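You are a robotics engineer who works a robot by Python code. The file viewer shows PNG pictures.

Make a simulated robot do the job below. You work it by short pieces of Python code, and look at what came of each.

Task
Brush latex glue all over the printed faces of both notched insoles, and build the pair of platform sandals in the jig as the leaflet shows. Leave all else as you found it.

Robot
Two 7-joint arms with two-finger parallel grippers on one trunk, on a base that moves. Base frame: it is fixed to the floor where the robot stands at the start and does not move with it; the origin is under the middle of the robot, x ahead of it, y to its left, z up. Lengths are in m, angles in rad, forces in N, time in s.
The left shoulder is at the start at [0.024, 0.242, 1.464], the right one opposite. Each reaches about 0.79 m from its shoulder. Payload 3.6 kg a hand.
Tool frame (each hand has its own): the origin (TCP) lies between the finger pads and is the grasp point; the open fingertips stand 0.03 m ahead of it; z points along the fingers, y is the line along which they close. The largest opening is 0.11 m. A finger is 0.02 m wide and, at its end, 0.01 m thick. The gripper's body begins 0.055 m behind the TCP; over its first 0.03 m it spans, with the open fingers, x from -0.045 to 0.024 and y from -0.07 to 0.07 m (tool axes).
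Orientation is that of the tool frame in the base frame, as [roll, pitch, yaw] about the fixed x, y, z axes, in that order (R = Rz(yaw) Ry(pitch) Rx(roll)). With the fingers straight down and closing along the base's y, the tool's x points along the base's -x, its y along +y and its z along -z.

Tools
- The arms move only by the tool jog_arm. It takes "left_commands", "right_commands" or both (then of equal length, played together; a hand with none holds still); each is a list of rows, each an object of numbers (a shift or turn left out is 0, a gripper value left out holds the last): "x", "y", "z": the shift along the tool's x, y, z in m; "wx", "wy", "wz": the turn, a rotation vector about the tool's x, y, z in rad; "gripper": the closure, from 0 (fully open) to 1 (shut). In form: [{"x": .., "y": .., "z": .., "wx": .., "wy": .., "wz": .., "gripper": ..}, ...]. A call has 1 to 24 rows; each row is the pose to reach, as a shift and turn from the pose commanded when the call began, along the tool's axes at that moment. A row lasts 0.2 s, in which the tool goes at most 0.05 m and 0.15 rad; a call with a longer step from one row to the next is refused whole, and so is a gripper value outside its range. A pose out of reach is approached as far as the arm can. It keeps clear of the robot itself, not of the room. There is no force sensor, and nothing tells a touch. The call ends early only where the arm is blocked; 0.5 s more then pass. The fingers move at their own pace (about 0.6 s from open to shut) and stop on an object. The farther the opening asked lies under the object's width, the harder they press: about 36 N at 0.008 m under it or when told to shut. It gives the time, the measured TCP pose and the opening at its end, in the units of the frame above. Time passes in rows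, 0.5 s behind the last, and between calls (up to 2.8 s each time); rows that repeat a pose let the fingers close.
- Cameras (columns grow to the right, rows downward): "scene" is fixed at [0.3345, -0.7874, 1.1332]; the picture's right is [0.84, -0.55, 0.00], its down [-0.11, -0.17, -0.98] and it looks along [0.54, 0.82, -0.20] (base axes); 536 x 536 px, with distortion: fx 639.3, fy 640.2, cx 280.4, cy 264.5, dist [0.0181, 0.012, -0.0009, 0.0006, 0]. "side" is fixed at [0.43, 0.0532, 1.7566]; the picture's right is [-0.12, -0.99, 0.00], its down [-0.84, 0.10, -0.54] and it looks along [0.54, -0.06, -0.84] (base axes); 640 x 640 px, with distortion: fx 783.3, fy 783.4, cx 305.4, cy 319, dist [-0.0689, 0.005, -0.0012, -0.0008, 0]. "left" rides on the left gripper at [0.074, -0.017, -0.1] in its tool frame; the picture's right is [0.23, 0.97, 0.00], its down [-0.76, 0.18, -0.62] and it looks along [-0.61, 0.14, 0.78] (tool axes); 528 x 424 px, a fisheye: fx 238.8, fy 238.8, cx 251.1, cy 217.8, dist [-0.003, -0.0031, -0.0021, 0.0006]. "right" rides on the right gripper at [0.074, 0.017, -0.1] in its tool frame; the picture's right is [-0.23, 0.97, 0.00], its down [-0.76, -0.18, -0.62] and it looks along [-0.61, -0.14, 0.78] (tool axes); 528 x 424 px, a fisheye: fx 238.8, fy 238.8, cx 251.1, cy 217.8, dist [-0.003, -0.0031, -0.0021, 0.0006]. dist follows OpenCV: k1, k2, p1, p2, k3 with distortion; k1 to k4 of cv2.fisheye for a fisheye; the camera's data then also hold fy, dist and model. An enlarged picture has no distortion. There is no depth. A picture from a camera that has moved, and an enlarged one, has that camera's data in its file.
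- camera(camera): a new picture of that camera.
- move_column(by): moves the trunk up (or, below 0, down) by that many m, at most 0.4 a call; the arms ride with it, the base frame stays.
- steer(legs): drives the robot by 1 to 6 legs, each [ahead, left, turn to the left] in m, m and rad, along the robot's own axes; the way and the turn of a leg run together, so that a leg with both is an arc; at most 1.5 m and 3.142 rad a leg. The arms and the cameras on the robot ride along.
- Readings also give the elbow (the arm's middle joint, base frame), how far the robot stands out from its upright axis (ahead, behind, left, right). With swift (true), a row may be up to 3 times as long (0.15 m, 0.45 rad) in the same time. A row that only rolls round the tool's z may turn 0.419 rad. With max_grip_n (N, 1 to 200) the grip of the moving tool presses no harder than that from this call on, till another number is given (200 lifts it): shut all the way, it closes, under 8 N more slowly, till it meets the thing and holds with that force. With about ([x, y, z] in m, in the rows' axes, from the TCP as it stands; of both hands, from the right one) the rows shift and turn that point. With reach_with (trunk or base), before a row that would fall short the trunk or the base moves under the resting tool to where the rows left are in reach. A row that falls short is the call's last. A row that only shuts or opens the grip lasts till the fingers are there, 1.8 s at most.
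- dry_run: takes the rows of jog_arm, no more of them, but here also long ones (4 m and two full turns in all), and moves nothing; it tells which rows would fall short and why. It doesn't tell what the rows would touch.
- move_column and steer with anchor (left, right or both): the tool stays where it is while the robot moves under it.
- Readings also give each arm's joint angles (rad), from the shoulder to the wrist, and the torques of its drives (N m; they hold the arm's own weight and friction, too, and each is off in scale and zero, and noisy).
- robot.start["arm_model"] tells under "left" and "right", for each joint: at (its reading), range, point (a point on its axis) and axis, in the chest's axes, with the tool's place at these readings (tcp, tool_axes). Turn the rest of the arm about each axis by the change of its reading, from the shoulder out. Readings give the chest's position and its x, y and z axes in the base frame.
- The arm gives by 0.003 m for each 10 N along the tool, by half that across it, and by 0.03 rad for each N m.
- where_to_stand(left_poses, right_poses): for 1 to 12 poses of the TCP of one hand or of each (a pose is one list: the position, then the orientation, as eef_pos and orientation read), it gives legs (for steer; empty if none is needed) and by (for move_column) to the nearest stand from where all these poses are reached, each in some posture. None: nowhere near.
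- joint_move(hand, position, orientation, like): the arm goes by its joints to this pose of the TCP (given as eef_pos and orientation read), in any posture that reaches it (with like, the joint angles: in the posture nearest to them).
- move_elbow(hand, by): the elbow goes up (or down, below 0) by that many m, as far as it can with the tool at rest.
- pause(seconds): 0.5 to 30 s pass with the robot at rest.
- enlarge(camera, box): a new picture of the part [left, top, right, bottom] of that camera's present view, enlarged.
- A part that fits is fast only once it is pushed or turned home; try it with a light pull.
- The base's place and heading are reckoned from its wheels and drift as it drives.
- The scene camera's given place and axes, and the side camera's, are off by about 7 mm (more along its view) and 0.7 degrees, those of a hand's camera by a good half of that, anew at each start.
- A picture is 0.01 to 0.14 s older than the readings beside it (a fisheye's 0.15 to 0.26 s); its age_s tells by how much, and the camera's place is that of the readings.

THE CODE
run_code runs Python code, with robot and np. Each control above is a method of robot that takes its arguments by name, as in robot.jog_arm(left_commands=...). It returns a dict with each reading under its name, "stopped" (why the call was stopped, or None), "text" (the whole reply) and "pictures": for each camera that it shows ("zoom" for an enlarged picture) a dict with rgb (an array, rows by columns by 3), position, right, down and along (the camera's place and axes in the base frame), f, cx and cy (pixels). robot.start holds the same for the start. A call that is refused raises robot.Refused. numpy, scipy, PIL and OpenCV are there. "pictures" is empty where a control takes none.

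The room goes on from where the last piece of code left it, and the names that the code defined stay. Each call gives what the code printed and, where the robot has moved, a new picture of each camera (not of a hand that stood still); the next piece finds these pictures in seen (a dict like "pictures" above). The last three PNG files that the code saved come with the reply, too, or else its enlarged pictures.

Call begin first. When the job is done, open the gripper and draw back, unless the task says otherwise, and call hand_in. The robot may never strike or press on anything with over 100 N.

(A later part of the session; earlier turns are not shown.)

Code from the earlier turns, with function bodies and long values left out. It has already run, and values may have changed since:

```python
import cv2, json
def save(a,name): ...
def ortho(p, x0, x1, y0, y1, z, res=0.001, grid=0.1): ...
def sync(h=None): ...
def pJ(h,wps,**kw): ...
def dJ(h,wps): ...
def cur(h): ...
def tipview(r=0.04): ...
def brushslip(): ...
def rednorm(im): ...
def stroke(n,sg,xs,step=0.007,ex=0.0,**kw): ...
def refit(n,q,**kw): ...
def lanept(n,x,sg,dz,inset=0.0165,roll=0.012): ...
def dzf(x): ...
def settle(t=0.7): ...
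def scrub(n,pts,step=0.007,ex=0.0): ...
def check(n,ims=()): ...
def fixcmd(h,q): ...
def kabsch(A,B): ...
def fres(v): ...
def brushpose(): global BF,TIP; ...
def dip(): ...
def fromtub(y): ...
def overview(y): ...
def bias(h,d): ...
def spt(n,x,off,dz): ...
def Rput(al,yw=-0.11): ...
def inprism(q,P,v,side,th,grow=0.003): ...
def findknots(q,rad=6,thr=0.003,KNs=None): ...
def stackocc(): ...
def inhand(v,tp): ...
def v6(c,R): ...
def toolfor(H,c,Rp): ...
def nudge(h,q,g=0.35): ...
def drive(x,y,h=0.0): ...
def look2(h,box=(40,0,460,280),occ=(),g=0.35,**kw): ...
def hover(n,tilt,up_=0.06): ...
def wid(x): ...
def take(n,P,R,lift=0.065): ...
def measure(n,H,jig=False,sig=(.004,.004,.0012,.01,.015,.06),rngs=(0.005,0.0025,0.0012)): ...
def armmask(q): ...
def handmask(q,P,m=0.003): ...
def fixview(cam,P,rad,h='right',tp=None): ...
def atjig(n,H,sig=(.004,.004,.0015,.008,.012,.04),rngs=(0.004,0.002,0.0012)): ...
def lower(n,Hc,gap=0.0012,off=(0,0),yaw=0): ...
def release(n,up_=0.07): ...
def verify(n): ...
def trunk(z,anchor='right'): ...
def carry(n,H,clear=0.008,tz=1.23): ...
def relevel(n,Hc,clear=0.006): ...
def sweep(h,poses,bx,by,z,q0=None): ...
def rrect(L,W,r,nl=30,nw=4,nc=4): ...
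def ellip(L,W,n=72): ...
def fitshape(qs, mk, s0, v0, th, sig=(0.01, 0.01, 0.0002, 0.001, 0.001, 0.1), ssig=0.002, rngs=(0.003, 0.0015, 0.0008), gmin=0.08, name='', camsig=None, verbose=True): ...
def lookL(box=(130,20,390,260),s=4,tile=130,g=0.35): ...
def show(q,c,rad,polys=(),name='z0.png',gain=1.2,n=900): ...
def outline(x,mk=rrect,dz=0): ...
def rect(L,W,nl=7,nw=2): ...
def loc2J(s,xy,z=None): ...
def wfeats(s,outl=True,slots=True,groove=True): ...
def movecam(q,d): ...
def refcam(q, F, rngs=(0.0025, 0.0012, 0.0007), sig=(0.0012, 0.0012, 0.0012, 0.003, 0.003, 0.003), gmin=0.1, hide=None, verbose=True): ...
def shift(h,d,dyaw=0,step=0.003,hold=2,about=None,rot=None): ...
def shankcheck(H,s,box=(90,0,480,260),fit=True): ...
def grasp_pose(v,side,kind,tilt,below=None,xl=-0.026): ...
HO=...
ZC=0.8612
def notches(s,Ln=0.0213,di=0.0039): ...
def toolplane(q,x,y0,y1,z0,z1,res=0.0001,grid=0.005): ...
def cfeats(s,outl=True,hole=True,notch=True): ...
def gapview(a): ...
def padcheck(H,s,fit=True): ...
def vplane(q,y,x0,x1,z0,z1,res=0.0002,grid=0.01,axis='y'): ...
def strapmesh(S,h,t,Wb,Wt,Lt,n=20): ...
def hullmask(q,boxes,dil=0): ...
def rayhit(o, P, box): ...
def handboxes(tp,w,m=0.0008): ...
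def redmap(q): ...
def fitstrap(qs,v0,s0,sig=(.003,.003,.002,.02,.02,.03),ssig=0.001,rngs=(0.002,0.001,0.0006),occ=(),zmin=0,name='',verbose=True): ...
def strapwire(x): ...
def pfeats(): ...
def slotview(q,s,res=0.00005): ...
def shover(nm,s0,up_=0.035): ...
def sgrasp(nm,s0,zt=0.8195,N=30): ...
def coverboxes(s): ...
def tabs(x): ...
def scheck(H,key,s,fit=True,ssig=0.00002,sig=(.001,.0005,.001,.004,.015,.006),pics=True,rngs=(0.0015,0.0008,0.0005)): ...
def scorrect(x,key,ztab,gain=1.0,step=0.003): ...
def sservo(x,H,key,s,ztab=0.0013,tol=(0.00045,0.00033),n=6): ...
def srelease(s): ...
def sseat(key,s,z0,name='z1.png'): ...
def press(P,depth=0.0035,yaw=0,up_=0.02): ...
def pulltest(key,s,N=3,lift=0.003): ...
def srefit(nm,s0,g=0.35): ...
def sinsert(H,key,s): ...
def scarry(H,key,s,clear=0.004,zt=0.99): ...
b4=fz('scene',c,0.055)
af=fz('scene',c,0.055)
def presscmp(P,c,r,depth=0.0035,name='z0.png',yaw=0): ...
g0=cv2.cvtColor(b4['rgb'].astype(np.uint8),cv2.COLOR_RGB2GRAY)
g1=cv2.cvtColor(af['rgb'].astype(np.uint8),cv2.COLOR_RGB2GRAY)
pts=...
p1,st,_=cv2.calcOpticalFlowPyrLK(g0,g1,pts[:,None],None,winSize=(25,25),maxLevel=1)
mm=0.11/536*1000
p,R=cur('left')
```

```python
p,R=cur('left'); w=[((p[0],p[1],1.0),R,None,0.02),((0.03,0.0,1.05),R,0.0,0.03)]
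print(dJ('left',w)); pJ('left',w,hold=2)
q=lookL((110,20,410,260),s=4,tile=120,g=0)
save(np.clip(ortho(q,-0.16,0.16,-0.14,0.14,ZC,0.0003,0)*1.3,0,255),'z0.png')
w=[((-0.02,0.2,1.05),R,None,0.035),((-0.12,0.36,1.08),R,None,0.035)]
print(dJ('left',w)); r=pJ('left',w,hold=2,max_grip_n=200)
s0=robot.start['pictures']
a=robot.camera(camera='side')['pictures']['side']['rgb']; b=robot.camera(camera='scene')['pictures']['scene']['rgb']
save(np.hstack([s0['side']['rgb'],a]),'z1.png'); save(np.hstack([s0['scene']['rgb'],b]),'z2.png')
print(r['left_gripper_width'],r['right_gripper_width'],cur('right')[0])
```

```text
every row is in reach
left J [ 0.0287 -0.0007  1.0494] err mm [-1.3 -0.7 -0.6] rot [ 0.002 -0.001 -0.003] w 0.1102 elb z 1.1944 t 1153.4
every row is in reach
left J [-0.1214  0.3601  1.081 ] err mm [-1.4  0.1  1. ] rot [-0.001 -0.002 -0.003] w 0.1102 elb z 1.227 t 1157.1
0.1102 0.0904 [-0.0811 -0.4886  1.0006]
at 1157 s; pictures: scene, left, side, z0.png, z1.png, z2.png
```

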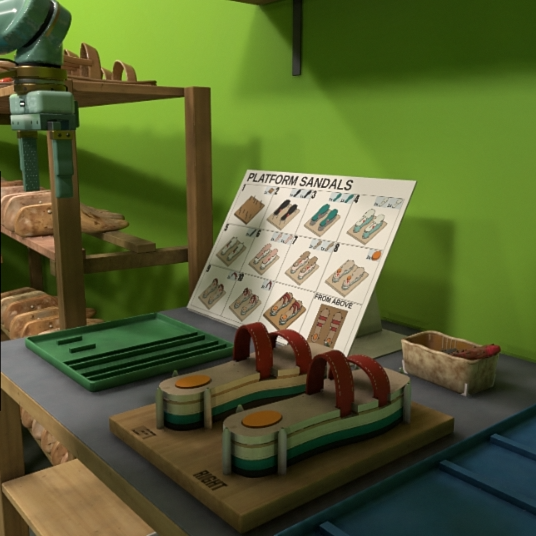

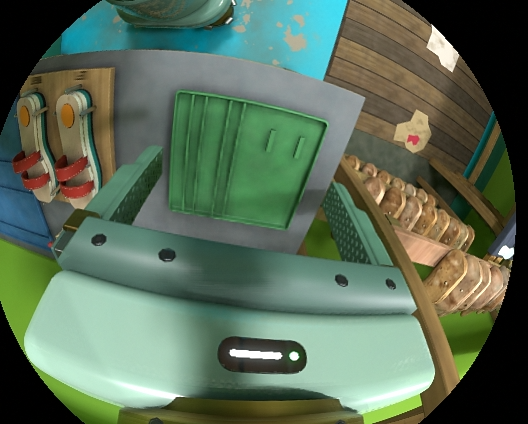

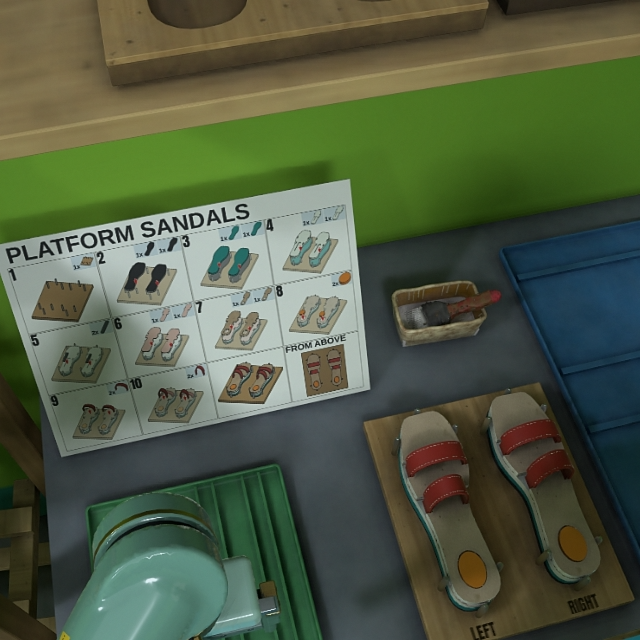

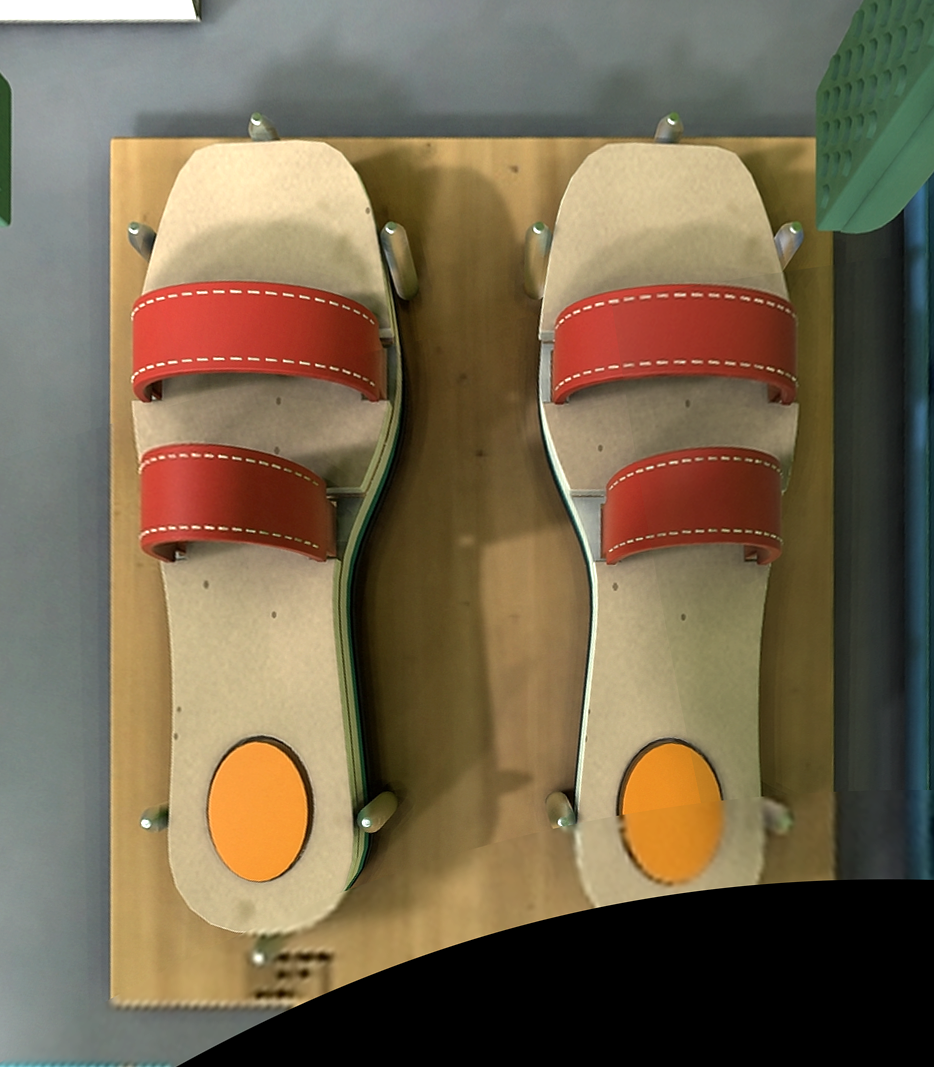

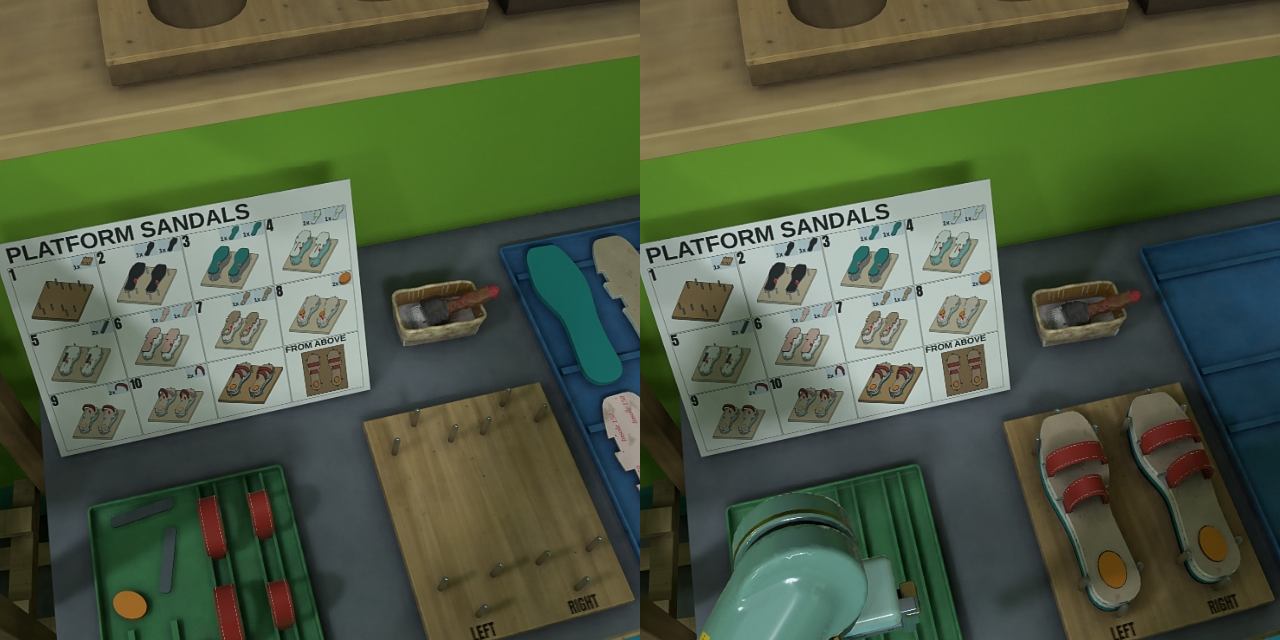

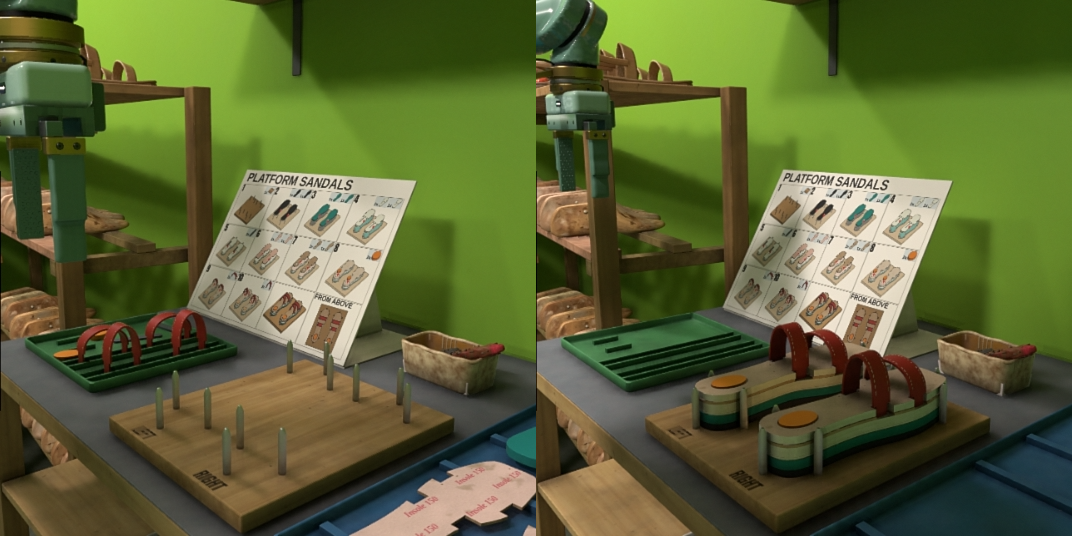

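```python
sync('right'); p,R=cur('right'); r=pJ('right',[(p+[0,0,0.05],R,0.0,0.02)],hold=3); print(r['right_gripper_width'],r['left_gripper_width'])
```

```text
right J [-0.0811 -0.4893  1.0507] err mm [ 0.9 -0.6 -1.2] rot [-0.     0.001  0.003] w 0.1099 elb z 1.2324 t 1158.3
0.1099 0.1102
at 1158 s; pictures: scene, right, side
```

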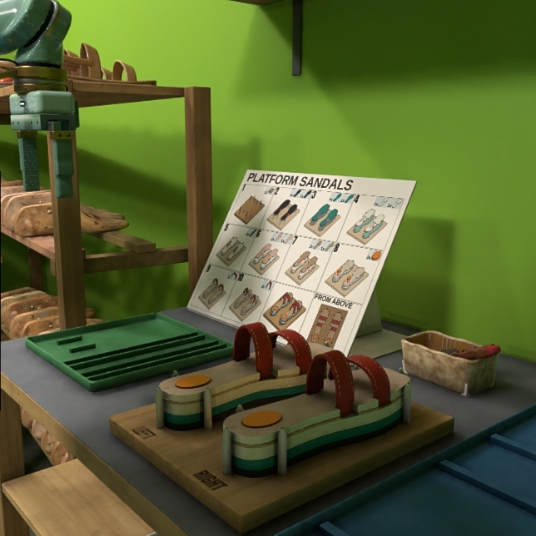

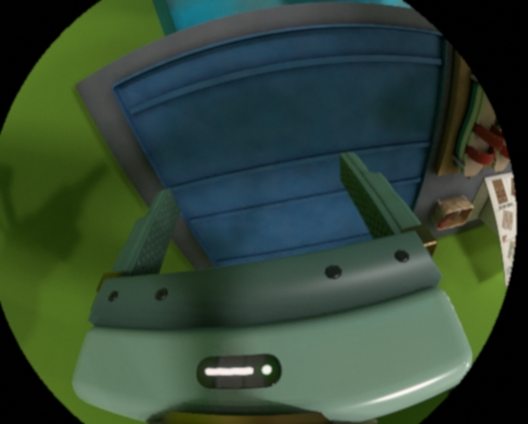

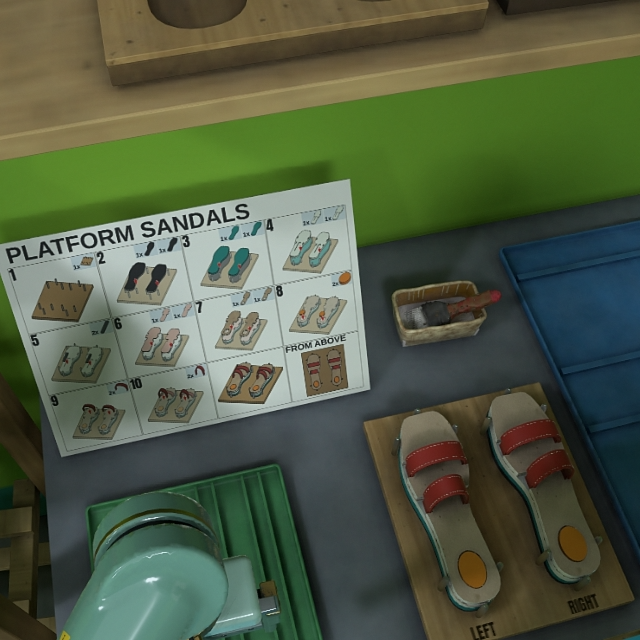

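Request:
hand_in()

```text
Handed in.
```

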